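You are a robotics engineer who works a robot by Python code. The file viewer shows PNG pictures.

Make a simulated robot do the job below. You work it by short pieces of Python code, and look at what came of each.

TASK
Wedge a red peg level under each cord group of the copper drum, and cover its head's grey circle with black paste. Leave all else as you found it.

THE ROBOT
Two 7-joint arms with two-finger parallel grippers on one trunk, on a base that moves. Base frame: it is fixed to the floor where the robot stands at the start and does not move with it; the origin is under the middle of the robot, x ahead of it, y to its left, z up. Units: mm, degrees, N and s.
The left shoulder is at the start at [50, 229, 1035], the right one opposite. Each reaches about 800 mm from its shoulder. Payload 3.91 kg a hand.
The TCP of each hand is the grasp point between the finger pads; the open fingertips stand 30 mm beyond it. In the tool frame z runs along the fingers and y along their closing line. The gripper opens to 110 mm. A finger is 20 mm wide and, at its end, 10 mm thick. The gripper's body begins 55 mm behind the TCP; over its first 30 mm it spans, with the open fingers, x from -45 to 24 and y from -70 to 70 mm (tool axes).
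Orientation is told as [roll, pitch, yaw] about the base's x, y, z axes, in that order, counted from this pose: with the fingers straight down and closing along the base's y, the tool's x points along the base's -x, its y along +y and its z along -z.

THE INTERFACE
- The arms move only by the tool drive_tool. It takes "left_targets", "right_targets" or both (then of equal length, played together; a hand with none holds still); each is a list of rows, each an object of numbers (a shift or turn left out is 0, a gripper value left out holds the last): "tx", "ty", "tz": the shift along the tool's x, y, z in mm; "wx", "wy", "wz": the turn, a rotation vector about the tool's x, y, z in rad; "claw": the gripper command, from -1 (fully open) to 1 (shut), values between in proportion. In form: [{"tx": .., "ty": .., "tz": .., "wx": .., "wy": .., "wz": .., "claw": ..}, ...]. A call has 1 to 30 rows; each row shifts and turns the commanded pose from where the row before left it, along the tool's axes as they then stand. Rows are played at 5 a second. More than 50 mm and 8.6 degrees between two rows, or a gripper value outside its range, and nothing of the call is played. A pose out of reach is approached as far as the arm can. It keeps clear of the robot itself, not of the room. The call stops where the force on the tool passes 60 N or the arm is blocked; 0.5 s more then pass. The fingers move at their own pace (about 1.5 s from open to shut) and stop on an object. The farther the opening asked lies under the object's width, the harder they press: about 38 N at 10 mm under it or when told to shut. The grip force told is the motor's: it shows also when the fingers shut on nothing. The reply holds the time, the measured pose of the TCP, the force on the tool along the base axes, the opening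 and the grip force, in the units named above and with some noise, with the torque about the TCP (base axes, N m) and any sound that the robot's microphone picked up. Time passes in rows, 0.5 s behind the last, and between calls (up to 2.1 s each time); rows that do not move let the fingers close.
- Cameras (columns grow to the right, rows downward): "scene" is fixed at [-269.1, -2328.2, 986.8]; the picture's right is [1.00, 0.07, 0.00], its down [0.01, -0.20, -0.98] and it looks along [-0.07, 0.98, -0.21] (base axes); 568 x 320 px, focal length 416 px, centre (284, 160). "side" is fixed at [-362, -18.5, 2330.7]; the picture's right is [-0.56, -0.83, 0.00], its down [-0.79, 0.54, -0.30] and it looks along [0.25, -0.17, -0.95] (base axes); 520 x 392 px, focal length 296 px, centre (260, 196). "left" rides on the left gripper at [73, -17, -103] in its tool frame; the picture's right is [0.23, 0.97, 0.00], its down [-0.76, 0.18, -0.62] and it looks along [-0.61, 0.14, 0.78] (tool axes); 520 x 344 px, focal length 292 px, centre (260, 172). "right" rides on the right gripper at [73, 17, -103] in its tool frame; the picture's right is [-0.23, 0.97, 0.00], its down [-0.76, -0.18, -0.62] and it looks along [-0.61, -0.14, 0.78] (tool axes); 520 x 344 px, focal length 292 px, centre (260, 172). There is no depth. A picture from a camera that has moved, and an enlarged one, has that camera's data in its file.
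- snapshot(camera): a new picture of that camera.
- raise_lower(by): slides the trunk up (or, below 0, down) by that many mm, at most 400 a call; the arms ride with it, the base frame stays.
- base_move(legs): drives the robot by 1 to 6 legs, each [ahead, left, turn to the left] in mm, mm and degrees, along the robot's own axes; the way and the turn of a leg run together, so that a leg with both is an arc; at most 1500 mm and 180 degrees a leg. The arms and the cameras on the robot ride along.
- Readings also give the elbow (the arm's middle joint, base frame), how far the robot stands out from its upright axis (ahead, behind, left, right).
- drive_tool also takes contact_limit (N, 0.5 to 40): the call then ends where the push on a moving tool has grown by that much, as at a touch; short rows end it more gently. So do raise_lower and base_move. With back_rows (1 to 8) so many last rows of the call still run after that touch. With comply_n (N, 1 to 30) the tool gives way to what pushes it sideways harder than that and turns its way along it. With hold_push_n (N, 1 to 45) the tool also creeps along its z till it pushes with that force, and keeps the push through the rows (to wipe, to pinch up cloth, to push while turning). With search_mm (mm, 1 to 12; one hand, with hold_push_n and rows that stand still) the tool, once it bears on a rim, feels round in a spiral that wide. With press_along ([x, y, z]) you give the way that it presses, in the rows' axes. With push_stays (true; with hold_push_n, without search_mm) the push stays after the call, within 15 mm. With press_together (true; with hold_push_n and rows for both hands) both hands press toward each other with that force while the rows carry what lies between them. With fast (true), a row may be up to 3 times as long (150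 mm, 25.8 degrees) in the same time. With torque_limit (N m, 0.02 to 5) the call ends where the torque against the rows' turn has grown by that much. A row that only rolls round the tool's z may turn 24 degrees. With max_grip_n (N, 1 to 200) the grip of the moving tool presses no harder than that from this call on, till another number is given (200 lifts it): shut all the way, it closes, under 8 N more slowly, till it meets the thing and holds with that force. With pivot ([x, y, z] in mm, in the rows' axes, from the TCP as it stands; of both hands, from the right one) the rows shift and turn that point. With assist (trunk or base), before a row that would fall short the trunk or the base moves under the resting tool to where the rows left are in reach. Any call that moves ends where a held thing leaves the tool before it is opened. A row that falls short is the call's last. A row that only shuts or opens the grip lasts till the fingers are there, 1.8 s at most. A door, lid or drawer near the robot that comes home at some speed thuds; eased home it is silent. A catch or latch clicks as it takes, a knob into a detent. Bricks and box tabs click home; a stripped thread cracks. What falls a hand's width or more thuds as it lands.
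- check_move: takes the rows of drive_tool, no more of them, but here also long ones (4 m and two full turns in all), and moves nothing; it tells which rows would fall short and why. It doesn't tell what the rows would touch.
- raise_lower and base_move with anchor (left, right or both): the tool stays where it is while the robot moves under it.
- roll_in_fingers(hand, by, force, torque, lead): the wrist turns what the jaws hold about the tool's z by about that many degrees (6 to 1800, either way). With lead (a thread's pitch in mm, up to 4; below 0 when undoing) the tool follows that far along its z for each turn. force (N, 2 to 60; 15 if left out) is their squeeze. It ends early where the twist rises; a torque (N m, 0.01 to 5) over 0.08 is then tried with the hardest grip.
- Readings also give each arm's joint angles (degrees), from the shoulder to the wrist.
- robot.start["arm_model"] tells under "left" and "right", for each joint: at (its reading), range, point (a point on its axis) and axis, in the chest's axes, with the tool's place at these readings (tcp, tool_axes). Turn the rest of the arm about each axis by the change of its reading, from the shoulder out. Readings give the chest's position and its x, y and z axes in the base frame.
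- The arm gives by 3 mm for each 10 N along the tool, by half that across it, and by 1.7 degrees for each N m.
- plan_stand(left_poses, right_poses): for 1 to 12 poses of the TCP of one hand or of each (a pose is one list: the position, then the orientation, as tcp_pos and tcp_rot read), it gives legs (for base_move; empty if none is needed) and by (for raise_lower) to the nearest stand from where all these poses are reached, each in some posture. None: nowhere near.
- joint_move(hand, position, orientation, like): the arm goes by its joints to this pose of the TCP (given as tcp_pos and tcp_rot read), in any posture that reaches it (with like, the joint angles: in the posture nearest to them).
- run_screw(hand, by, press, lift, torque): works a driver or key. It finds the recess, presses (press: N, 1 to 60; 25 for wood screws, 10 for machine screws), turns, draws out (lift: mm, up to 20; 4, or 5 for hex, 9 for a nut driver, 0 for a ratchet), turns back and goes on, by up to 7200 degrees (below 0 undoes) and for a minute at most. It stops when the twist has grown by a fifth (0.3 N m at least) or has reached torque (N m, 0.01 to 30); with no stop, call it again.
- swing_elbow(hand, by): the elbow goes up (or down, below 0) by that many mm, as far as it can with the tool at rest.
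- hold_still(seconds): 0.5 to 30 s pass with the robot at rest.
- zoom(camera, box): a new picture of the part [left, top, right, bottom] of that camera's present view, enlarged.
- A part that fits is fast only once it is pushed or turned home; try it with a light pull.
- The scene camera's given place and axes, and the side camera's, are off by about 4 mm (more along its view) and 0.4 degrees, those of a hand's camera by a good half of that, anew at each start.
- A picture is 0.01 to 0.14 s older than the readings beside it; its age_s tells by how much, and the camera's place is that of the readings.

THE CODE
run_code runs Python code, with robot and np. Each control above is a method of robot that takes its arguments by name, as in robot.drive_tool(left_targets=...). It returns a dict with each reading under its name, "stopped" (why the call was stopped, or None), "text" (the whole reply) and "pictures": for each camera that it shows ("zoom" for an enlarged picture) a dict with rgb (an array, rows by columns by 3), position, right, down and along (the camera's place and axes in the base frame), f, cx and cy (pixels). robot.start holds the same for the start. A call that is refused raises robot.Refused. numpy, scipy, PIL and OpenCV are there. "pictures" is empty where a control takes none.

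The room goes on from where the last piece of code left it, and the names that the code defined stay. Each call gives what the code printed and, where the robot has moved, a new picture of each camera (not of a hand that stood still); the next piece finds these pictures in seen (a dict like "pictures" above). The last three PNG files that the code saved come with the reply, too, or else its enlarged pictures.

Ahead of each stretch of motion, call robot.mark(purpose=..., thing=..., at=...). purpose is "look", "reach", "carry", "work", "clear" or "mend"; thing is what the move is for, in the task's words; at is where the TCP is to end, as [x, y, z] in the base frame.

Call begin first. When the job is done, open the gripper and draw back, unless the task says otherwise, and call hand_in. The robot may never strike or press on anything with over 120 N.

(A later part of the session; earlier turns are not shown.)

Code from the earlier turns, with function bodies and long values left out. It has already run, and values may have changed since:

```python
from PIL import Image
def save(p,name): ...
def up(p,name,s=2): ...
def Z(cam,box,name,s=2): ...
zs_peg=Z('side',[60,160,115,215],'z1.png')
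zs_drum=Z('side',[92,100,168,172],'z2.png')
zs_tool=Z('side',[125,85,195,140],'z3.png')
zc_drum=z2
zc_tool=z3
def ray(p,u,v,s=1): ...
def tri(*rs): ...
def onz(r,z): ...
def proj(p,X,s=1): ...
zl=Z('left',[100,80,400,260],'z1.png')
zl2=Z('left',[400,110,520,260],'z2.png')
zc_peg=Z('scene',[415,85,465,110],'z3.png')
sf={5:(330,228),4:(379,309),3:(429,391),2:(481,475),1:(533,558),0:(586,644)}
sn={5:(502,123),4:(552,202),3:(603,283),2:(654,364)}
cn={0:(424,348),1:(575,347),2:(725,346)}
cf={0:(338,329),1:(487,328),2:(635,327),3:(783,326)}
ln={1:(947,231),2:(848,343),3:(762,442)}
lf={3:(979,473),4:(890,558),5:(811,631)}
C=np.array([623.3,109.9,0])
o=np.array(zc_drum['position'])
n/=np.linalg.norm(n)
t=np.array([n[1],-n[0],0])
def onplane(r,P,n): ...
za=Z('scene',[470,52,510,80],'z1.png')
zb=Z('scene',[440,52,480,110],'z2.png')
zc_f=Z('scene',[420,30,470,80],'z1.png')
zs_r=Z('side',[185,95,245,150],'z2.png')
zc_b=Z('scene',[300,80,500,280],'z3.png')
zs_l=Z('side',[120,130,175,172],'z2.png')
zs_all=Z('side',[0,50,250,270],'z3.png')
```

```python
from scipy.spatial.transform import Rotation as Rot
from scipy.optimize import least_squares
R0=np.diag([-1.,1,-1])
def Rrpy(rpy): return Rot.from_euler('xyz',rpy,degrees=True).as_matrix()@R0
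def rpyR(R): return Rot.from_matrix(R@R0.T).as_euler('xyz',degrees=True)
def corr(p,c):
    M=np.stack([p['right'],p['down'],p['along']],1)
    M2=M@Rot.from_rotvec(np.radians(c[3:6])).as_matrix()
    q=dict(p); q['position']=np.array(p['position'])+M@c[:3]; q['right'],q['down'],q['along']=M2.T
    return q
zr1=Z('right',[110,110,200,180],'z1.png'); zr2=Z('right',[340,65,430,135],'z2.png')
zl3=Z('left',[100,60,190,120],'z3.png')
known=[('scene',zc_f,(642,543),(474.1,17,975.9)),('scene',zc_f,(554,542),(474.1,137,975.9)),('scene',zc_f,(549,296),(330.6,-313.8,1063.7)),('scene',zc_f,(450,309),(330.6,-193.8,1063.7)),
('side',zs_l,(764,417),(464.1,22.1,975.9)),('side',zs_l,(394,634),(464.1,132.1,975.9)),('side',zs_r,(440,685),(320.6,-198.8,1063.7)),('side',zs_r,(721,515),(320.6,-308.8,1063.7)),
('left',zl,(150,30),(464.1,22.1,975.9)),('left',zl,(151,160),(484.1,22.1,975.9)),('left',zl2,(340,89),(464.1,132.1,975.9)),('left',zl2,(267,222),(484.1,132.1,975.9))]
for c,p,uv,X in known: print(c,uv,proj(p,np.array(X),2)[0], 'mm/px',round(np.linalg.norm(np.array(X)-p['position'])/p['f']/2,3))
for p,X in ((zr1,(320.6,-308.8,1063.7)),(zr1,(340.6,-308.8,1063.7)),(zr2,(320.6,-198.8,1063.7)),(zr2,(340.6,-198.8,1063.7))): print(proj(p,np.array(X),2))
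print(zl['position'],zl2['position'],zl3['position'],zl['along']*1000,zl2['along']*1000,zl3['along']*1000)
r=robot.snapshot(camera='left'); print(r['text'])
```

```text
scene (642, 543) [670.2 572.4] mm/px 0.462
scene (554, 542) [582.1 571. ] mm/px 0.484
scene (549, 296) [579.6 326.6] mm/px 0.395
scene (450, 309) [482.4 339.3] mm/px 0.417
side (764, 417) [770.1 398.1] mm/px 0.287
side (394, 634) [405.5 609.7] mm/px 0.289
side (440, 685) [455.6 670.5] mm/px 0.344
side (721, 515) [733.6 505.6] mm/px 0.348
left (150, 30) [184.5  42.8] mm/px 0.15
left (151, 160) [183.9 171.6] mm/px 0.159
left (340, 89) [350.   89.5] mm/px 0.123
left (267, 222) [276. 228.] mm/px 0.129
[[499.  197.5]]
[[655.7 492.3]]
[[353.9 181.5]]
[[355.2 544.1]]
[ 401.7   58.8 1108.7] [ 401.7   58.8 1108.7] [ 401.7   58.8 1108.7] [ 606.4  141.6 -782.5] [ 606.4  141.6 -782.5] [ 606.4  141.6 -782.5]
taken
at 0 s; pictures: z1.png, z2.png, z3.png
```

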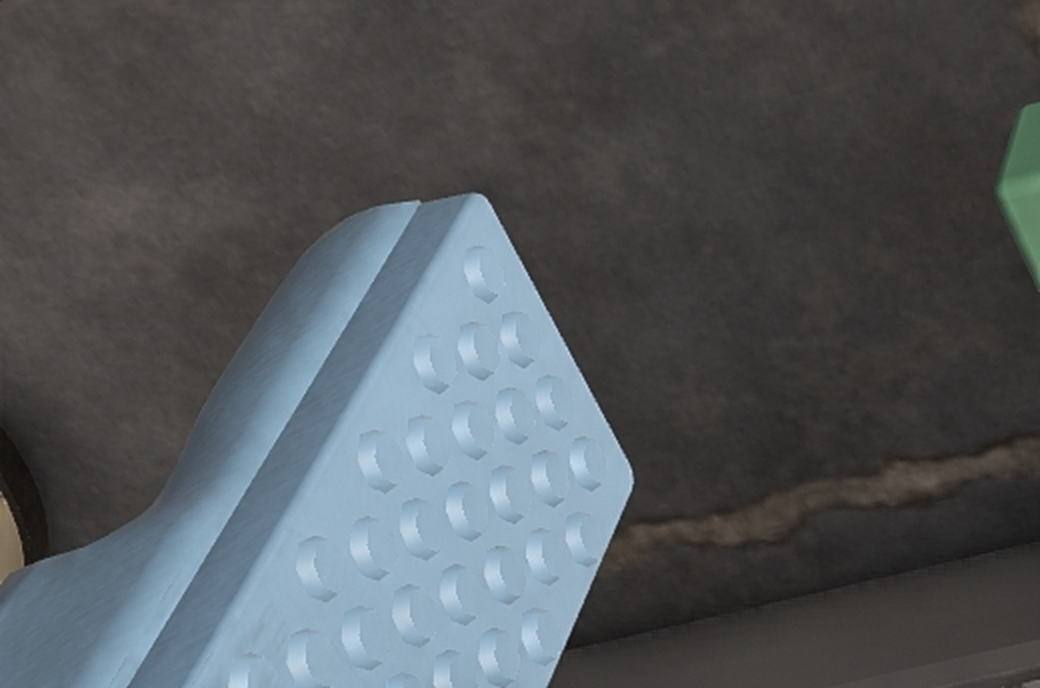

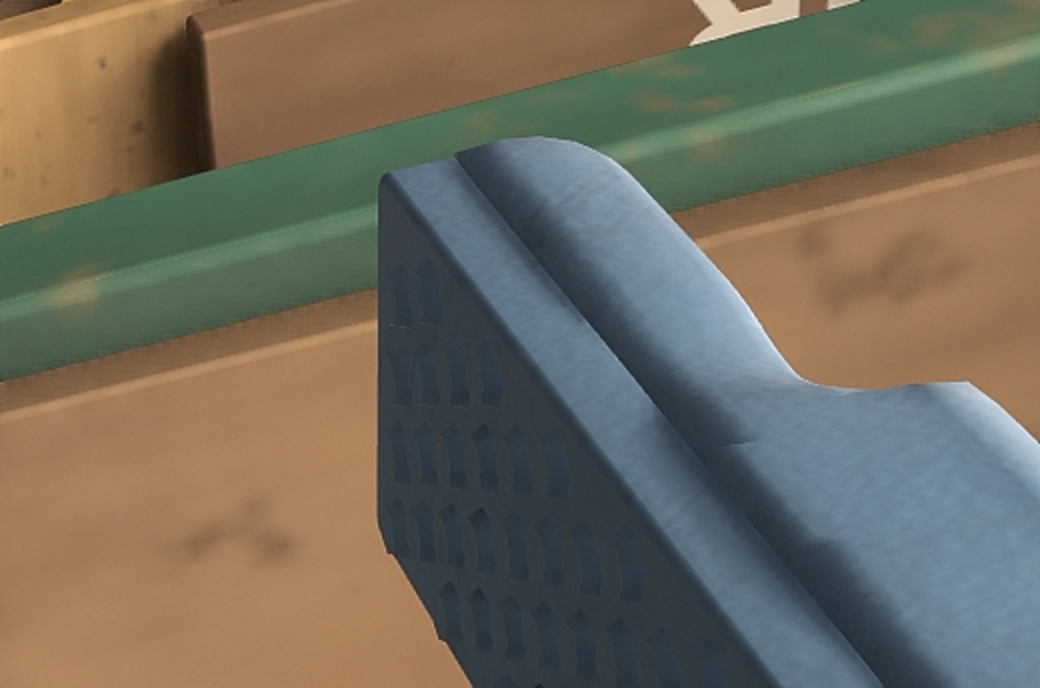

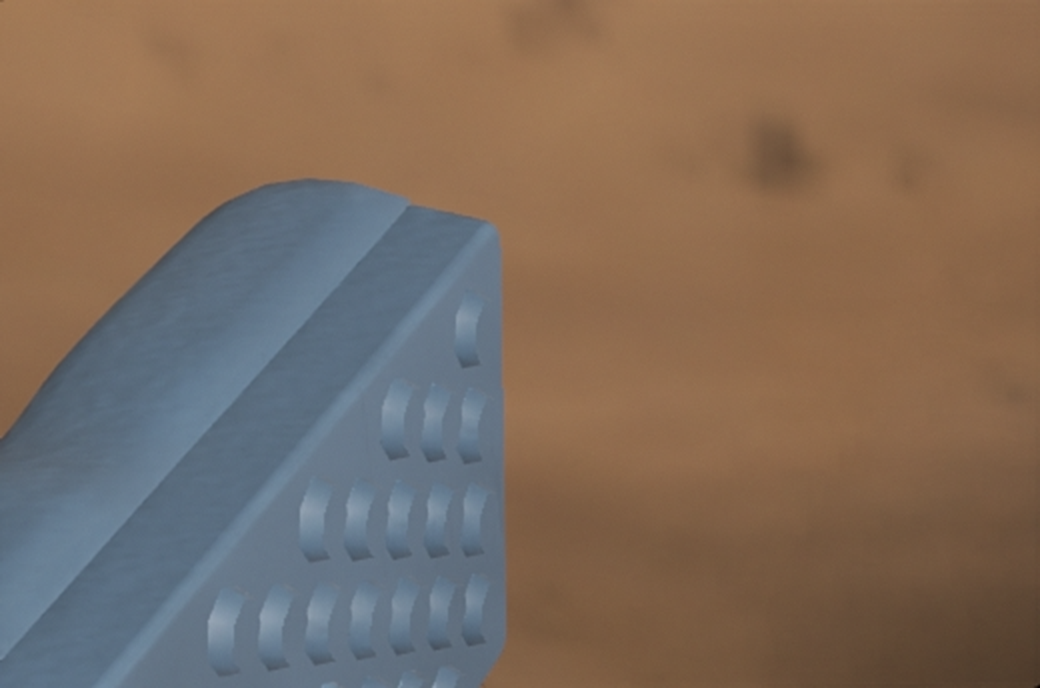

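```python
known+= [('right',zr1,(483,192),(320.6,-308.8,1063.7)),('right',zr1,(636,478),(340.6,-308.8,1063.7)),('right',zr2,(380,175),(320.6,-198.8,1063.7)),('right',zr2,(378,534),(340.6,-198.8,1063.7))]
tracks={}
for nm,(a,b,c) in {'near':(sn,cn,ln),'far':(sf,cf,lf)}.items():
    for i in range(6):
        ob=[(k,p,d[i]) for k,p,d in (('side',zs_peg,a),('scene',zc_peg,b),('left',zl2,c)) if i in d]
        if len(ob)>1: tracks[nm+str(i)]=ob
tracks['tooltop']=[('side',zs_tool,(678,333)),('scene',zc_tool,(461,311))]
tracks['head']=[('side',zs_drum,(444,303)),('scene',zc_drum,(438,98))]
for i,(a,b) in enumerate(zip([(580,523),(558,541),(497,582),(474,595)],[(527,160),(557,166),(646,183),(677,188)])):
    tracks['kink%d'%i]=[('side',zs_l,a),('left',zl,b)]
cams=['scene','side','left','right']
sig={'scene':[4,4,7,.4,.4,.4],'side':[4,4,7,.4,.4,.4],'left':[2.2,2.2,4,.23,.23,.23],'right':[2.2,2.2,4,.23,.23,.23]}
def bundle(verbose=True):
    names=list(tracks)
    X0=np.array([tri(*[ray(p,*uv,2) for k,p,uv in tracks[n]])[0] for n in names])
    def res1(c,p,uv,X):
        q=corr(p,c); X=np.array(X,float)
        return (proj(q,X,2)[0]-uv)*((X-q['position'])@q['along'])/q['f']/2
    def f(x):
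        cc={k:x[6*i:6*i+6] for i,k in enumerate(cams)}; X=x[24:].reshape(-1,3)
        r=[cc[k]/sig[k] for k in cams]
        for k,p,uv,P in known: r.append(res1(cc[k],p,uv,P)/0.7)
        for n,P in zip(names,X):
            for k,p,uv in tracks[n]: r.append(res1(cc[k],p,uv,P)/0.7)
        return np.concatenate(r)
    s=least_squares(f,np.r_[np.zeros(24),X0.ravel()],loss='soft_l1')
    cc={k:s.x[6*i:6*i+6] for i,k in enumerate(cams)}; P=dict(zip(names,s.x[24:].reshape(-1,3)))
    if verbose:
        for k in cams: print(k,np.round(cc[k],2).tolist())
        for n in names: print(n,P[n],[(k,res1(cc[k],p,uv,P[n]).round(1).tolist()) for k,p,uv in tracks[n]])
        print([(k,res1(cc[k],p,uv,X).round(1).tolist()) for k,p,uv,X in known])
    return cc,P
CC,PT=bundle()
def RS(p,u,v): return ray(corr(p,CC['side']),u,v,2)
def RC(p,u,v): return ray(corr(p,CC['scene']),u,v,2)
print('bench FR',tri(RS(zs_r,745,512),RC(zc_b,841,119)))
print('bench FL',tri(RS(zs_all,186,706),RC(zc_b,623,66)))
print('board FL',tri(RS(zs_all,272,636),RC(zc_peg,12,369)))
print('sheet TR',tri(RS(zs_all,362,117),RC(zc_tool,787,67)))
print('dish',tri(RS(zs_tool,276,290),RC(zc_tool,768,561)))
print('block',tri(RS(zs_tool,760,508),RC(zc_tool,436,575)))
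```

```text
scene [2.59, 0.65, 4.05, -0.15, 0.19, 0.37]
side [2.43, 0.87, -2.74, 0.14, 0.02, 0.33]
left [2.21, 0.15, 4.39, 0.01, 0.21, 0.07]
right [-0.09, -0.02, 2.64, -0.02, 0.02, -0.07]
near1 [545.4 405.3 810.9] [('scene', [0.7, -0.0]), ('left', [0.3, -0.5])]
near2 [587.1 407.6 810.7] [('side', [0.3, -0.1]), ('scene', [0.7, 0.2]), ('left', [0.9, -0.1])]
near3 [629.9 410.1 809.3] [('side', [-0.1, -0.2]), ('left', [0.1, -0.2])]
far0 [499.  476.6 811.5] [('side', [0.0, 0.1]), ('scene', [0.1, -0.0])]
far1 [541.4 478.7 811.6] [('side', [-0.0, -0.0]), ('scene', [-0.0, 0.0])]
far2 [583.4 480.9 811.5] [('side', [-0.1, -0.3]), ('scene', [-0.3, 0.1])]
far3 [625.3 483.2 811.9] [('side', [-0.2, 0.1]), ('scene', [-0.6, -0.1]), ('left', [-0.7, 0.2])]
far4 [666.9 484.9 811.9] [('side', [0.0, 0.1]), ('left', [-0.1, 0.1])]
far5 [709.1 487.1 810.8] [('side', [0.1, 0.5]), ('left', [-0.2, 0.5])]
tooltop [ 684.1 -153.3  942.1] [('side', [-0.0, -0.2]), ('scene', [-0.2, 0.1])]
head [ 637.6  105.3 1053.4] [('side', [-0.0, -0.1]), ('scene', [-0.1, 0.1])]
kink0 [509.4  81.1 902.6] [('side', [0.3, -0.1]), ('left', [0.2, 0.1])]
kink1 [518.3  90.2 885.6] [('side', [0.3, 0.0]), ('left', [0.2, 0.2])]
kink2 [514.1 110.6 891.2] [('side', [-0.5, -0.2]), ('left', [-0.2, -0.6])]
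kink3 [512.2 117.5 894.4] [('side', [-0.4, -0.2]), ('left', [-0.1, -0.5])]
[('scene', [-0.3, -0.3]), ('scene', [-0.3, -0.2]), ('scene', [-0.0, -0.0]), ('scene', [0.8, 0.2]), ('side', [-1.5, 0.9]), ('side', [0.4, -0.1]), ('side', [1.4, -0.4]), ('side', [-0.1, 1.0]), ('left', [0.1, 0.2]), ('left', [0.2, 0.8]), ('left', [-0.1, -0.8]), ('left', [-0.4, 0.3]), ('right', [-0.1, -0.2]), ('right', [0.3, 0.6]), ('right', [-0.1, -0.5]), ('right', [-0.1, 0.1])]
bench FR (array([ 472.6, -384.2,  777.6]), [0.8272255750321228, 0.8272255750320169])
bench FL (array([422.1, 760.5, 775.2]), [1.5586623634644268, 1.5586623634645251])
board FL (array([439.4, 606.5, 791.9]), [0.6295815642130643, 0.629581564213076])
sheet TR (array([ 932.6,   77.1, 1058.3]), [0.23893325694836268, 0.23893325694837397])
dish (array([892.7, -37.8, 817.6]), [1.1225504967625732, 1.1225504967627988])
block (array([ 685.3, -152. ,  819.8]), [0.603713072700744, 0.6037130727009593])
at 0 s; pictures: none, as the robot has not moved
```

```python
def crop(p,box,name,s=4,pts=None):
    # box in 2x coords
    from PIL import ImageDraw
    im=Image.fromarray(p['rgb']); l,t,r,b=box
    im=im.resize((int((r-l)*s/2),int((b-t)*s/2)),Image.BICUBIC,box=(l/2,t/2,r/2,b/2))
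    d=ImageDraw.Draw(im)
    st=50 if r-l>300 else 20
    for u in range((l//st+1)*st,r,st): d.line([((u-l)*s/2,0),((u-l)*s/2,8)],fill='yellow'); d.text(((u-l)*s/2-8,10),str(u),fill='yellow')
    for v in range((t//st+1)*st,b,st): d.line([(0,(v-t)*s/2),(8,(v-t)*s/2)],fill='yellow'); d.text((10,(v-t)*s/2-5),str(v),fill='yellow')
    if pts is not None:
        for u,v in pts:
            x,y=(u-l)*s/2,(v-t)*s/2; d.ellipse([x-1,y-1,x+1,y+1],fill='cyan')
    im.save(name)
zs_c=Z('side',[120,105,180,150],'z1.png')
zs_c2=Z('side',[85,115,145,160],'z2.png')
crop(za,(560,90,900,640),'z3.png',4)
```

```text
at 0 s; pictures: z1.png, z2.png, z3.png
```

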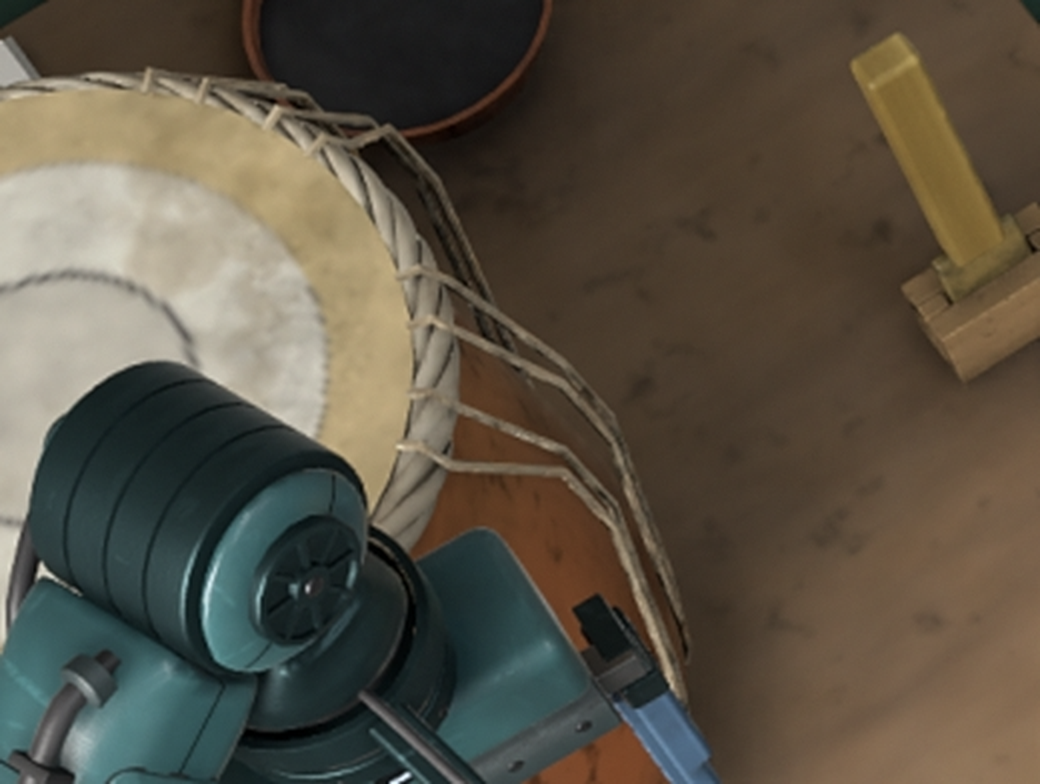

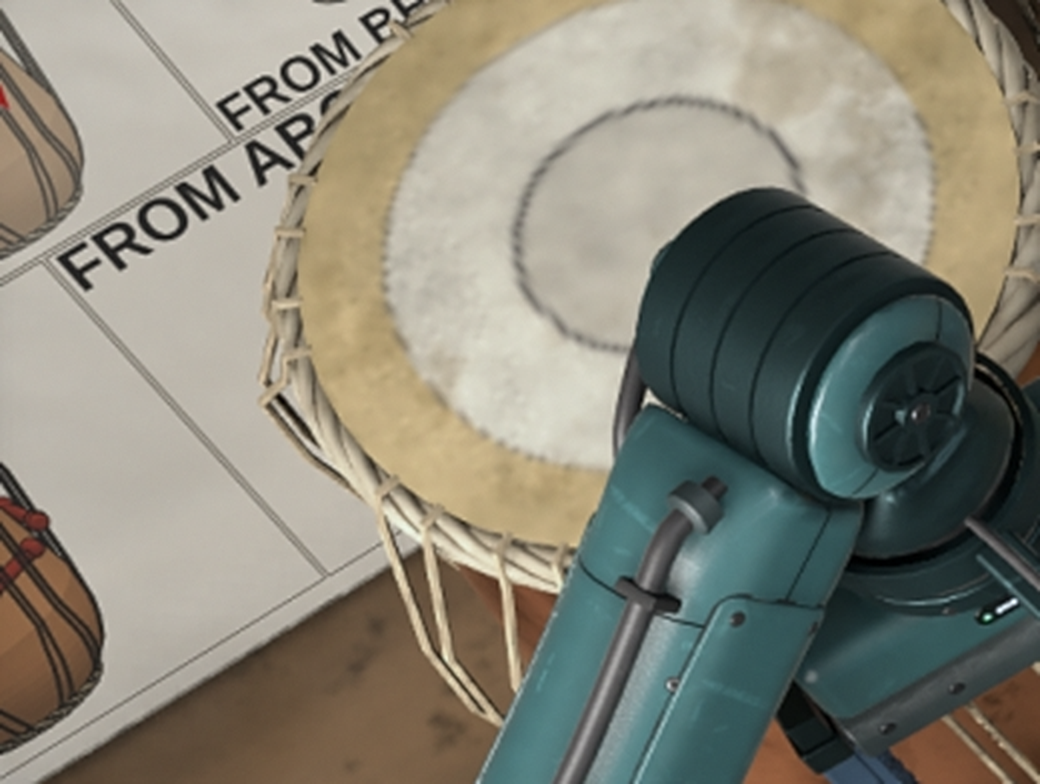

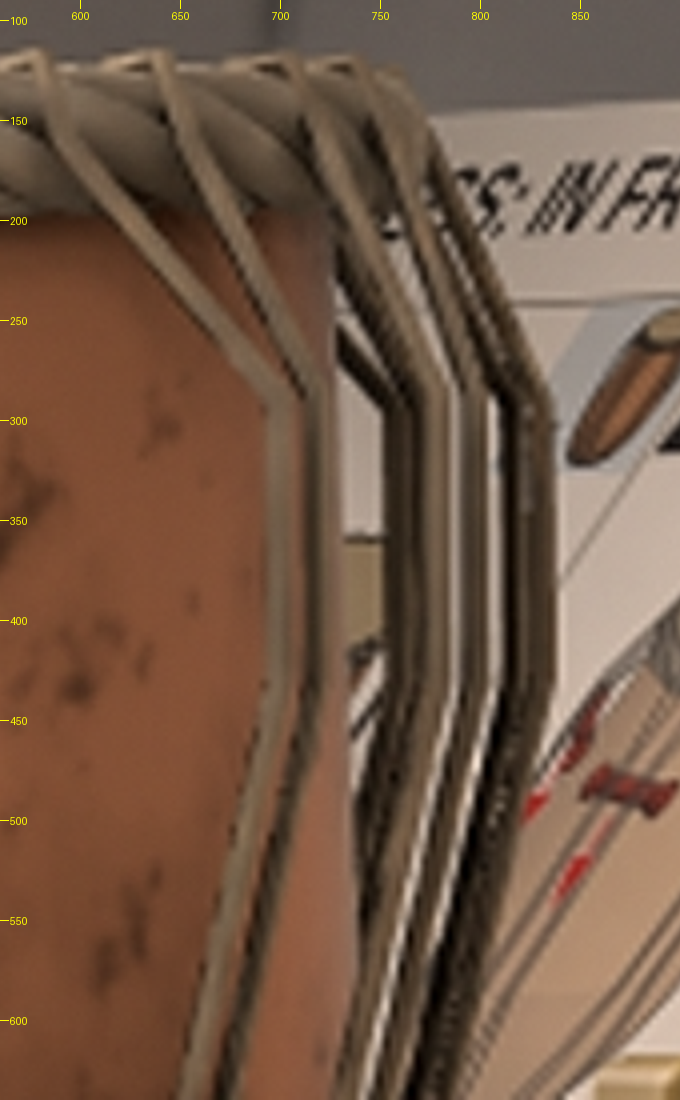

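```python
ob=[]
def add(k,p,g,lev,pts):
    for j,uv in pts.items(): ob.append((k,p,g,lev,j,uv))
add('scene',za,4,0,dict(enumerate([(98,290),(126,292),(240,292),(268,293)])))
add('scene',za,4,1,dict(enumerate([(89,438),(118,438),(226,438),(256,438)])))
add('scene',za,5,0,dict(enumerate([(698,291),(718,291),(777,290),(796,290)])))
add('scene',za,5,1,dict(enumerate([(698,428),(717,428),(777,427),(796,427)])))
add('side',zs_c,4,0,dict(enumerate([(566,474),(568,454),(566,384),(568,366)])))
add('side',zs_c,4,1,dict(enumerate([(610,522),(614,505),(612,436),(613,415)])))
add('side',zs_c,5,0,dict(enumerate([(389,131),(371,121),(308,96),(289,88)])))
add('side',zs_c2,2,0,{0:(429,652),1:(449,657)}); add('side',zs_c2,2,1,{0:(473,709)}); add('side',zs_c2,1,0,{3:(265,404),2:(264,382)})
def er(th): th=np.radians(th); return np.array([np.cos(th),np.sin(th),0])
def et(th): return er(th+90)
ez=np.array([0,0,1.])
def cordpt(x,g,lev,j):
    th=x[2]+60*g; t=[-x[4],-x[3],x[3],x[4]][j]
    return np.array([x[0],x[1],x[7+lev]])+er(th)*x[5+lev]+et(th)*t
def f(x):
    r=[]
    for k,p,g,lev,j,uv in ob:
        q=corr(p,CC[k]); X=cordpt(x,g,lev,j); r.append((proj(q,X,2)[0]-uv)*((X-q['position'])@q['along'])/q['f']/2)
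    return np.concatenate(r)
s=least_squares(f,[637,105,0,10,17,128,128,1018,988]); DM=s.x; print(DM, np.abs(s.fun).max(), s.fun.std())
C=np.array([DM[0],DM[1],0])
def circfit(P):
    P=np.array(P)[:,:2]; A=np.c_[2*P,np.ones(len(P))]; x=np.linalg.lstsq(A,(P**2).sum(1),rcond=None)[0]; r=np.sqrt(x[2]+x[0]**2+x[1]**2); return x[:2],r,np.linalg.norm(P-x[:2],axis=1)-r
print('grey',circfit([onz(RS(zs_c2,*uv),1053) for uv in [(516,245),(530,190),(570,140),(620,110),(680,100),(740,112),(780,140),(800,180),(530,300),(570,337),(620,349)]]))
print('white',circfit([onz(RS(zs_c2,*uv),1053) for uv in [(383,265),(400,185),(450,100),(520,35),(900,65),(932,150),(928,240),(400,345),(460,415),(530,455),(600,469)]]))
# shell silhouette: distance of ray from axis
def sil(r):
    o,d=r; s=((C-o)[:2]@d[:2])/(d[:2]@d[:2]); X=o+d*s; return round(float(np.linalg.norm((X-C)[:2])),1),round(float(X[2]),1)
print([sil(RC(za,*uv)) for uv in [(726,205),(728,260),(730,320),(732,400),(735,460),(738,560)]])
print([sil(RC(zb,*uv)) for uv in [(543,104),(526,160),(508,240),(497,300),(484,365),(482,400),(488,460),(984,385),(980,430)]])
print('sheet BL',onz(RS(zs_peg,289,137),793),'TL',onz(RS(zs_all,89,271),1058))
zb2=Z('scene',[445,58,470,100],'z1.png')
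crop(zc_peg,(290,280,630,420),'z2.png',6)
crop(zl2,(700,180,1040,600),'z3.png',5)
```

```text
[ 637.1  105.     2.7   11.5   18.   130.1  133.  1014.1  982.7] 1.5878488767631422 0.6847901400481151
grey (array([637.4, 105.2]), np.float64(40.396392941739904), array([-0.1, -0.3, -0.2,  0.2, -0.1,  0. ,  0.3, -0.1,  0.5,  0.5, -0.7]))
white (array([638. , 104.5]), np.float64(77.55408471138283), array([ 0.3, -0.8, -0.9,  0.3,  1.7, -0.5, -1.4,  0.7, -0.2,  0.3,  0.3]))
[(100.2, 1035.0), (101.8, 1022.2), (103.5, 1008.3), (105.6, 989.7), (107.5, 975.7), (110.2, 952.4)]
[(96.8, 1035.5), (102.7, 1007.7), (108.3, 967.8), (111.3, 937.6), (115.1, 904.6), (114.7, 886.8), (109.6, 856.2), (116.5, 896.6), (116.7, 874.6)]
sheet BL [767.3 490.5 793. ] TL [ 915.3  495.1 1058. ]
at 0 s; pictures: z1.png, z2.png, z3.png
```

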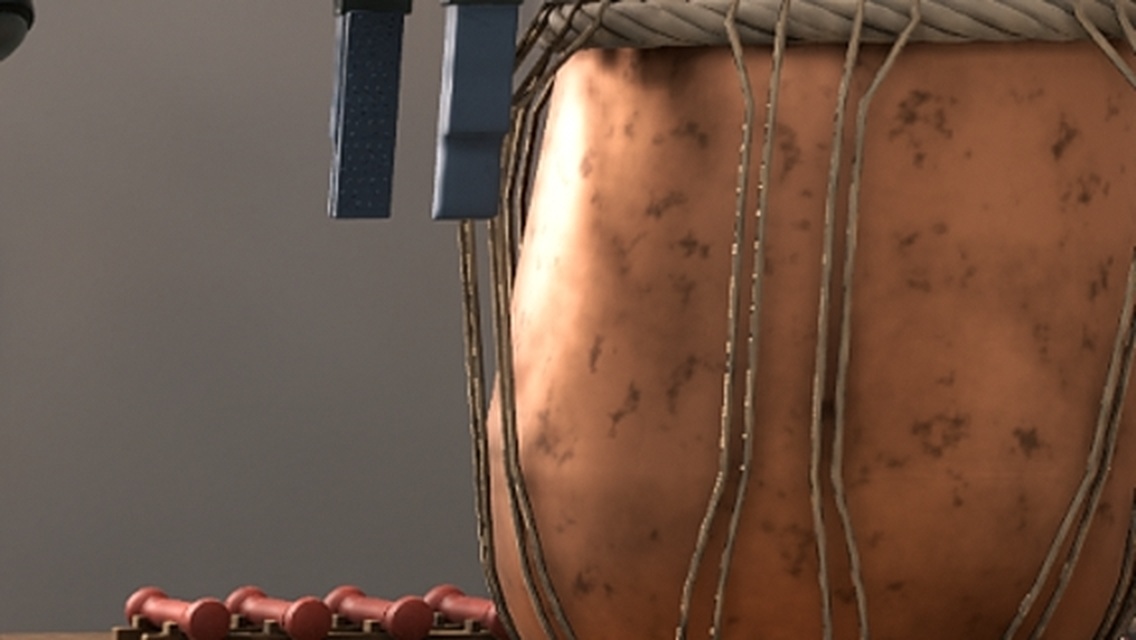

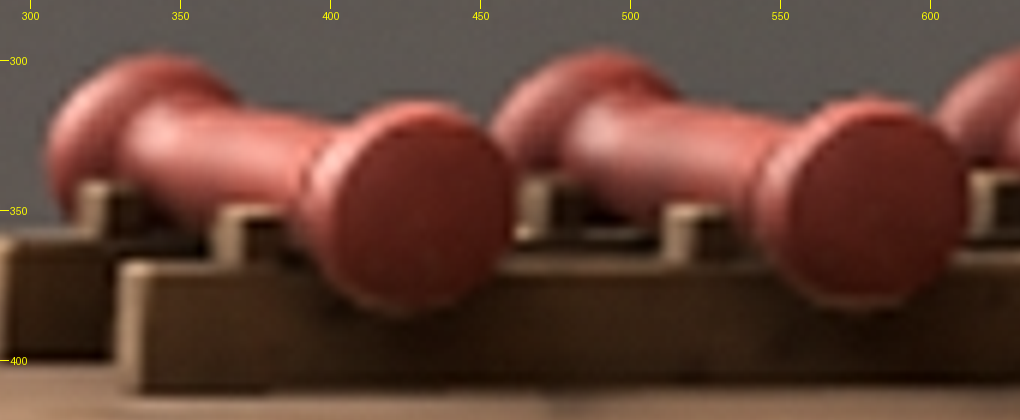

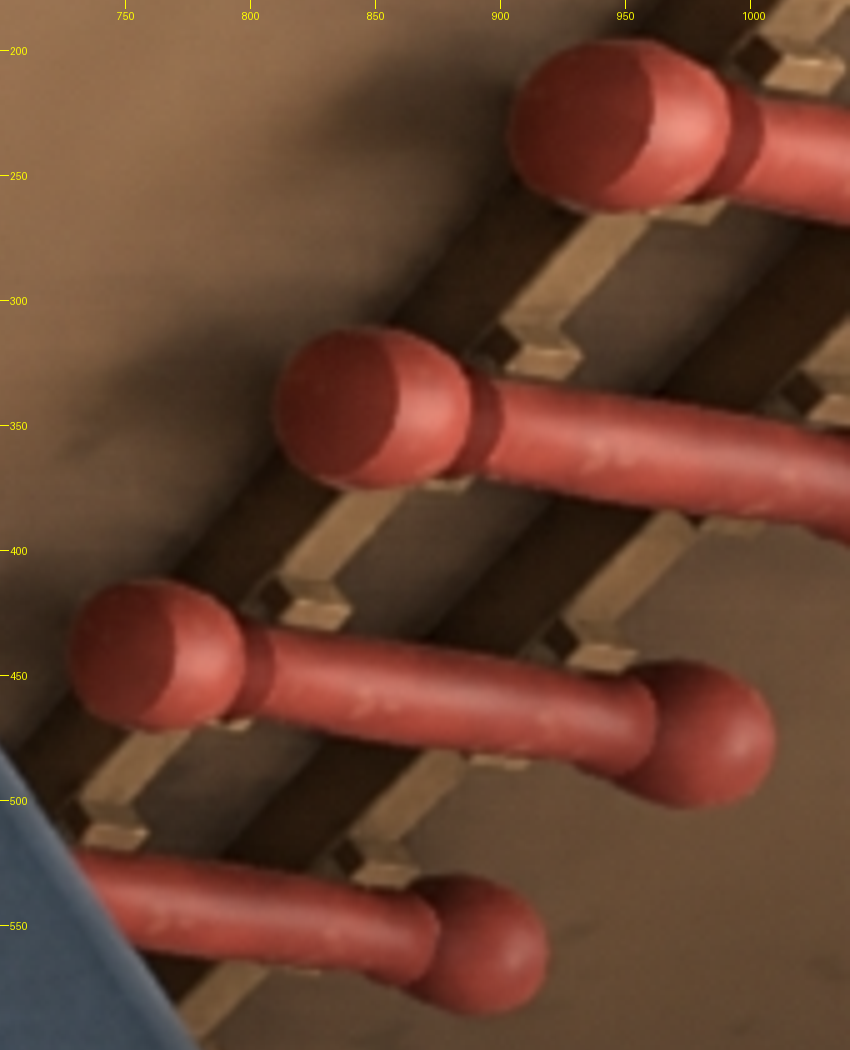

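```python
AM=robot.start['arm_model']
def rv(a,t):
    a=np.asarray(a,float); K=np.array([[0,-a[2],a[1]],[a[2],0,-a[0]],[-a[1],a[0],0]]); return np.eye(3)+np.sin(t)*K+(1-np.cos(t))*K@K
for h in AM:
    AM[h]['A']=np.array([np.array(a)/np.linalg.norm(a) for a in AM[h]['axis']]); AM[h]['P']=np.array(AM[h]['point']); AM[h]['L']=np.array(AM[h]['range'])
def fk(h,q,base=(0,0,0,1035.3)):
    m=AM[h]; R=rv(ez,np.radians(base[2])); t=np.array([base[0],base[1],base[3]],float); pts=[];ax=[]
    for i in range(7):
        pts.append(R@m['P'][i]+t); ax.append(R@m['A'][i])
        Ri=rv(m['A'][i],np.radians(q[i]-m['at'][i])); t=t+R@(m['P'][i]-Ri@m['P'][i]); R=R@Ri
    return R@np.array(m['tcp'])+t, R@np.array(m['tool_axes']).T, np.array(pts), np.array(ax)
def ik(h,p,R,q0,base,it=60,null=0.05):
    L=AM[h]['L']; q=np.array(q0,float); mid=L.mean(1); hw=(L[:,1]-L[:,0])/2
    for k in range(it):
        P,Rr,pts,ax=fk(h,q,base)
        e=np.r_[(p-P)/200,Rot.from_matrix(R@Rr.T).as_rotvec()]
        if np.linalg.norm(e)<1e-3 and k>4: break
        J=np.r_[np.cross(ax,P-pts).T/200,ax.T]
        Ji=J.T@np.linalg.inv(J@J.T+1e-3*np.eye(6))
        u=(q-mid)/hw; g=-u**7
        dq=Ji@e+(np.eye(7)-Ji@J)@g*null
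        dq*=min(1,0.3/np.abs(dq).max()); q=np.clip(q+np.degrees(dq),L[:,0],L[:,1])
    return q,float(np.linalg.norm(e)*200),pts
def grasp(K,a,n,al,off):
    # K knob centre, a peg direction (to the free knob), n outward normal on which the hand leans, al lean
    al=np.radians(al); z=np.cos(al)*a-np.sin(al)*n; x=np.sin(al)*a+np.cos(al)*n; R=np.stack([x,np.cross(z,x),z],1)
    return K-R@np.array(off,float),R
TH0=2.7; HL=36.6
def far(i): return np.array([499.2+42*i,476.6+2.1*i,811.3])
OFF=(-2,0,24.5)
def pickpose(i,al,off=OFF): return grasp(far(i),-et(TH0),ez,al,off)
def drumpose(g,s,al,r,t,z,off=OFF,be=0):
    th=TH0+60*g; M=C+er(th)*r+et(th)*s*t+ez*z; b=np.radians(be)
    return grasp(M+s*et(th)*HL,-s*et(th),er(th)*np.cos(b)+ez*np.sin(b),al,off)
def interp(A,B,n):
    w=Rot.from_matrix(A[1].T@B[1]).as_rotvec()
    return [(A[0]+(B[0]-A[0])*k/n,A[1]@Rot.from_rotvec(w*k/n).as_matrix()) for k in range(1,n+1)]
def track(h,q,W,base,n=10,verbose=True):
    cur=fk(h,q,base)[:2]; worst=0
    for nm,w in W:
        em=0
        for p,R in interp(cur,w,n):
            q,e,pts=ik(h,p,R,q,base); em=max(em,e)
        cur=w; worst=max(worst,em)
        if verbose: print(nm,'err %.0f/%.0f'%(em,e),q.round(0),'elb',pts[3].round(0),'wr',pts[5].round(0))
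    return q,worst
def sh(P,d): return (P[0]+np.array(d,float),P[1])
qL=np.array(robot.start['left_joint angles']); qR=np.array(robot.start['right_joint angles'])
for base in [(0,0,0,1035),(30,80,0,1100)]:
    print(base); q=qL
    for i,g,s,al in [(0,4,-1,45),(1,3,-1,55),(2,2,-1,70)]:
        P=pickpose(i,al)
        W=[('pre',sh(P,[0,0,60])),('pick',P),('lift',sh(P,[0,0,80])),('out',drumpose(g,s,al,150,80,1000)),('pre',drumpose(g,s,al,117,72,1000)),('in',drumpose(g,s,al,117,0,1000)),('down',drumpose(g,s,al,120,0,920)),('back',drumpose(g,s,al,160,40,920))]
        q,_=track('left',q,W,base)
print('knee',onplane(RC(zc_b,612,330),np.array([0,-80,0]),np.array([0,1.,0])))
```

```text
(0, 0, 0, 1035)
pre err 0/0 [  83.   58.  -75.   34.  124. -107.   75.] elb [ 228.  483. 1018.] wr [ 492.  627. 1024.]
pick err 0/0 [  75.   56.  -74.   31.  124. -103.   69.] elb [233. 476. 993.] wr [492. 627. 964.]
lift err 0/0 [  85.   58.  -74.   34.  122. -109.   77.] elb [ 229.  483. 1025.] wr [ 492.  627. 1044.]
out err 0/0 [  51.    1.  -69.  119.  -47. -114.  144.] elb [296. 214. 846.] wr [ 261.  -42. 1000.]
pre err 0/0 [ 33.  -5. -53. 120. -58. -94. 131.] elb [228. 186. 784.] wr [ 283.  -16. 1000.]
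in err 0/0 [ 38. -11. -47. 104. -57. -85. 136.] elb [245. 155. 805.] wr [ 347.  -49. 1000.]
down err 0/0 [ 29.  -8. -50. 100. -63. -80. 147.] elb [209. 172. 774.] wr [346. -52. 920.]
back err 0/0 [ 23. -10. -55. 106. -69. -83. 144.] elb [176. 158. 760.] wr [292. -69. 920.]
pre err 0/0 [  85.   40.  -21.   11.   56. -113.   66.] elb [ 294.  421. 1033.] wr [ 535.  600. 1048.]
pick err 1/1 [  81.   40.  -37.    8.   73. -106.   62.] elb [ 296.  418. 1011.] wr [534. 599. 988.]
lift err 1/0 [  91.   41.  -57.    9.   88. -112.   67.] elb [ 295.  419. 1050.] wr [ 535.  600. 1068.]
out err 0/0 [ 16.  82. -21. 135.  -0. -15. 171.] elb [ 82. 535. 991.] wr [ 299.  327. 1000.]
pre err 0/0 [ 24.  70. -24. 129.  29. -18. 136.] elb [114. 517. 939.] wr [ 333.  321. 1000.]
in err 0/0 [ 29.  49. -26. 131.  27. -37. 125.] elb [169. 456. 860.] wr [ 336.  249. 1000.]
down err 0/0 [ 14.  43. -23. 127.  21. -26. 117.] elb [122. 435. 814.] wr [333. 249. 920.]
back err 0/0 [ -1.  50. -11. 134.  26. -21. 115.] elb [ 65. 466. 834.] wr [291. 287. 920.]
pre err 12/12 [  87.   39.  -47.   19.   68. -107.   73.] elb [ 319.  381. 1066.] wr [ 570.  547. 1077.]
pick err 11/11 [  78.   36.  -26.   19.   51. -104.   69.] elb [ 319.  384. 1038.] wr [ 571.  547. 1017.]
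lift err 14/14 [  87.   36.  -29.   19.   50. -111.   72.] elb [ 316.  384. 1079.] wr [ 568.  547. 1097.]
out err 9/9 [  75.   27.   -2.   21.  101. -102.    7.] elb [ 329.  366. 1028.] wr [ 596.  501. 1001.]
pre err 13/6 [ 77.  25.  -8.  18. 104. -98.   6.] elb [ 336.  350. 1022.] wr [ 611.  469. 1001.]
in err 0/0 [ 54.  28.  -4.  61. 110. -89.  26.] elb [284. 371. 887.] wr [ 556.  432. 1000.]
down err 0/0 [ 47.  27.  -4.  56. 112. -89.  15.] elb [267. 368. 861.] wr [554. 435. 920.]
back err 0/0 [ 57.  30.  -7.  38. 113. -97.   7.] elb [286. 382. 903.] wr [566. 490. 920.]
(30, 80, 0, 1100)
pre err 0/0 [ 67.  70. -71.  69. 129. -86.  86.] elb [ 195.  594. 1057.] wr [ 492.  627. 1024.]
pick err 0/0 [ 58.  67. -68.  64. 128. -82.  80.] elb [ 202.  586. 1032.] wr [492. 627. 964.]
lift err 0/0 [ 63.  70. -62.  70. 126. -89.  90.] elb [ 193.  594. 1053.] wr [ 492.  627. 1044.]
out err 0/0 [  43.  -11.  -78.  104.  -57. -113.  152.] elb [287. 233. 881.] wr [ 261.  -42. 1000.]
pre err 0/0 [ 26. -12. -64. 107. -70. -93. 143.] elb [218. 226. 834.] wr [ 283.  -16. 1000.]
in err 0/0 [ 32. -18. -58.  90. -67. -87. 149.] elb [244. 197. 862.] wr [ 347.  -49. 1000.]
down err 0/0 [ 27. -15. -60.  83. -71. -84. 161.] elb [222. 211. 842.] wr [346. -52. 920.]
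back err 0/0 [ 21. -17. -65.  87. -77. -88. 159.] elb [190. 199. 831.] wr [292. -69. 920.]
pre err 0/0 [  47.   41.   -4.   62.   71. -115.   92.] elb [264. 512. 953.] wr [ 536.  600. 1048.]
pick err 0/0 [  45.   48.  -23.   58.   86. -100.   89.] elb [243. 535. 963.] wr [536. 600. 988.]
lift err 0/0 [  56.   55.  -35.   63.   96. -102.   96.] elb [ 244.  557. 1009.] wr [ 536.  600. 1068.]
out err 0/0 [  3.  47. -18. 141.  13. -30. 124.] elb [111. 532. 886.] wr [ 299.  327. 1000.]
pre err 0/0 [ 10.  42. -20. 135.  19. -31. 117.] elb [139. 511. 872.] wr [ 333.  321. 1000.]
in err 0/0 [ 14.  24. -28. 133.  10. -41. 110.] elb [168. 428. 827.] wr [ 336.  249. 1000.]
down err 0/0 [  3.  23. -28. 125.   7. -26. 106.] elb [112. 422. 812.] wr [333. 249. 920.]
back err 0/0 [ -8.  30. -22. 133.  10. -22. 105.] elb [ 61. 457. 828.] wr [291. 287. 920.]
pre err 0/0 [  63.   46.  -38.   56.   77. -103.   95.] elb [ 287.  523. 1012.] wr [ 580.  552. 1074.]
pick err 0/0 [ 61.  47. -48.  54.  83. -93.  92.] elb [ 281.  526. 1004.] wr [ 580.  552. 1014.]
lift err 0/0 [ 72.  50. -54.  57.  89. -99.  97.] elb [ 284.  537. 1045.] wr [ 580.  552. 1094.]
out err 0/0 [ 55.  32. -22.  51. 125. -82.  11.] elb [309. 465. 961.] wr [ 605.  503. 1000.]
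pre err 0/0 [ 55.  26. -18.  50. 119. -81.  12.] elb [321. 441. 954.] wr [ 616.  471. 1000.]
in err 0/0 [ 40.  28. -13.  77. 115. -73.  23.] elb [272. 451. 901.] wr [ 556.  432. 1000.]
down err 0/0 [ 34.  24. -11.  70. 114. -76.  12.] elb [257. 432. 876.] wr [554. 435. 920.]
back err 0/0 [ 39.  26.  -7.  60. 115. -85.   8.] elb [270. 444. 895.] wr [566. 490. 920.]
knee [239.6 -80.  383. ]
at 0 s; pictures: none, as the robot has not moved
```

```python
from scipy.interpolate import PchipInterpolator, CubicSpline
from scipy.spatial.transform import RotationSpline, Slerp
LAST=dict(robot.start)
def pose(h,r=None):
    r=r or LAST; return np.array(r[h+'_tcp_pos'],float),Rrpy(r[h+'_tcp_rot'])
CMD={h:pose(h) for h in ('left','right')}
def claw(gap): return float(np.clip(1-gap/55,-1,1))
def torows(cur,poses,gaps=None):
    rows=[]
    for k,(p,R) in enumerate(poses):
        d=cur[1].T@(p-cur[0]); w=Rot.from_matrix(cur[1].T@R).as_rotvec()
        row=dict(zip(['tx','ty','tz','wx','wy','wz'],map(float,np.r_[d,w])))
        if gaps is not None and gaps[k] is not None: row['claw']=claw(gaps[k])
        rows.append(row); cur=(p,R)
    return rows
def ang(A,B): return np.degrees(np.linalg.norm(Rot.from_matrix(A.T@B).as_rotvec()))
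def path(cur,W,v=42,w=7.5,n=None,smooth=True,ease=True):
    Ps=[cur]+list(W)
    s=np.r_[0,np.cumsum([max(np.linalg.norm(b[0]-a[0])/v,ang(a[1],b[1])/w,1e-3) for a,b in zip(Ps,Ps[1:])])]
    X=np.array([p[0] for p in Ps]); Rs=Rot.from_matrix([p[1] for p in Ps])
    fp=PchipInterpolator(s,X) if smooth and len(Ps)>2 else (lambda u: np.stack([np.interp(u,s,X[:,i]) for i in range(3)],1))
    fr=Slerp(s,Rs)
    m=n or int(np.ceil(s[-1]+(1.0 if ease else 0)))
    while True:
        wt=np.ones(m)
        if ease and m>2: wt[0]=0.55; wt[-1]=0.45
        u=np.clip(np.cumsum(wt)/wt.sum()*s[-1],0,s[-1]); out=list(zip(fp(u),fr(u).as_matrix()))
        if all(np.linalg.norm(b[0]-a[0])<49.5 and ang(a[1],b[1])<8.5 for a,b in zip([cur]+out,out)): return out
        m+=1
def rep(r,hs=('left',)):
    global LAST
    LAST={**LAST,**r}
    print('t',r.get('clock'),'stopped:',r['stopped'])
    for h in hs:
        if h+'_tcp_pos' in r:
            p,R=pose(h); print(' ',h,p,np.array(r[h+'_tcp_rot']),'d_cmd',p-CMD[h][0],'%.1fdeg'%ang(R,CMD[h][1]),'F',r[h+'_wrist_force'],'T',r[h+'_wrist_torque'],'gap',r[h+'_finger_gap'],'grip',r[h+'_gripper_force'],'\n    q',r[h+'_joint angles'],'elb',r[h+'_elbow'])
    extra=[l for l in r['text'].split('\n') if not l.startswith(('clock','left_','right_','trunk','robot x','stands','chest'))]
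    if extra: print('  ',extra)
def drive(L=None,R=None,gl=None,gr=None,**kw):
    n=max(len(L or []),len(R or [])); hs=[h for h,P in (('left',L),('right',R)) if P]
    for a in range(0,n,30):
        args={}
        for h,P,g in (('left',L,gl),('right',R,gr)):
            if not P: continue
            P=list(P)+[P[-1]]*(n-len(P))
            G=(list(g)+[None]*n)[:n] if isinstance(g,(list,tuple)) else [g]*n
            args[h+'_targets']=torows(CMD[h],P[a:a+30],G[a:a+30])
        r=robot.drive_tool(**args,**kw)
        for h,P in (('left',L),('right',R)):
            if P: CMD[h]=P[min(a+29,len(P)-1)]
        rep(r,hs)
        if r['stopped']:
            for h in hs: CMD[h]=pose(h)
            break
    return r
def chk(h,W,cur=None):
    r=robot.check_move(**{h+'_targets':torows(cur or CMD[h],W)}); print(r['text']); return r
def mark(purpose,thing,P): robot.mark(purpose=purpose,thing=thing,at=[float(round(v,1)) for v in (P[0] if isinstance(P,tuple) else P)])
def blend(A,B,f,p=None):
    w=Rot.from_matrix(A[1].T@B[1]).as_rotvec(); return (np.array(p,float) if p is not None else A[0]+(B[0]-A[0])*f, A[1]@Rot.from_rotvec(w*f).as_matrix())
al=45; P=pickpose(0,al); pre=sh(P,[0,15,55])
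W1=[blend(CMD['left'],pre,0.2,[435,175,1005]),blend(CMD['left'],pre,0.7,[460,400,940]),pre]
W2=[P,sh(P,[0,0,60]),drumpose(4,-1,al,175,150,1000),drumpose(4,-1,al,117,72,1000),drumpose(4,-1,al,117,0,1000),drumpose(4,-1,al,120,0,920),drumpose(4,-1,al,150,30,920)]
W2.insert(2,blend(W2[1],W2[2],0.6,[430,270,960]))
for w in W1+W2: print(w[0],rpyR(w[1]))
chk('left',W1+W2)
track('left',qL,[(str(i),w) for i,w in enumerate(W1+W2)],(0,0,0,1035));
```

```text
[ 435.  175. 1005.] [-6.1  7.8 17.1]
[460. 400. 940.] [-9.6 32.1 60.3]
[498.5 507.5 885. ] [ 0.  45.  92.7]
[498.5 492.5 830. ] [ 0.  45.  92.7]
[498.5 492.5 890. ] [ 0.  45.  92.7]
[430. 270. 960.] [-55.4  14.6  92.9]
[ 368.3   25.7 1000. ] [-90.   -0.  107.7]
[ 464.2   41.5 1000. ] [-90.   -0.  107.7]
[ 528.2    8.4 1000. ] [-90.   -0.  107.7]
[526.9   5.8 920. ] [-90.   -0.  107.7]
[486.4  -7.1 920. ] [-90.   -0.  107.7]
left hand would fall short: row 7, 8 (row 7: joint 4, 7 at its end (1 is at the shoulder); short by 248.0 mm and 41.0 degrees; another posture of the arm reaches the last pose; with assist the robot looks for a place from which the rows are in reach)
0 err 0/0 [ 107.   44.  -84.   97.  114. -102.   76.] elb [ 276.  429. 1107.] wr [ 454.  202. 1192.]
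1 err 0/0 [ 100.   68.  -92.   73.  125. -100.   74.] elb [ 184.  508. 1058.] wr [ 482.  502. 1099.]
2 err 0/0 [  88.   55.  -90.   24.  132. -108.   68.] elb [ 245.  471. 1028.] wr [ 492.  642. 1019.]
3 err 0/0 [  78.   57.  -81.   31.  129. -102.   68.] elb [234. 477. 998.] wr [492. 627. 964.]
4 err 0/0 [  84.   59.  -77.   34.  125. -106.   75.] elb [ 228.  483. 1020.] wr [ 492.  627. 1024.]
5 err 0/0 [ 80.  84. -72. 143.  48. -63. 170.] elb [ 102.  535. 1032.] wr [ 272.  289. 1064.]
6 err 46/0 [ 17. -14. -63. 129. -78. -93. 121.] elb [145. 136. 754.] wr [ 187.  -32. 1000.]
7 err 0/0 [ 26. -11. -48. 120. -63. -86. 126.] elb [195. 156. 770.] wr [ 283.  -16. 1000.]
8 err 0/0 [ 36. -12. -46. 104. -58. -84. 135.] elb [238. 148. 801.] wr [ 347.  -49. 1000.]
9 err 0/0 [ 29.  -8. -50. 100. -63. -79. 147.] elb [207. 171. 773.] wr [346. -52. 920.]
10 err 0/0 [ 24. -10. -53. 104. -68. -82. 144.] elb [182. 160. 763.] wr [305. -65. 920.]
at 0 s; pictures: scene, side
```

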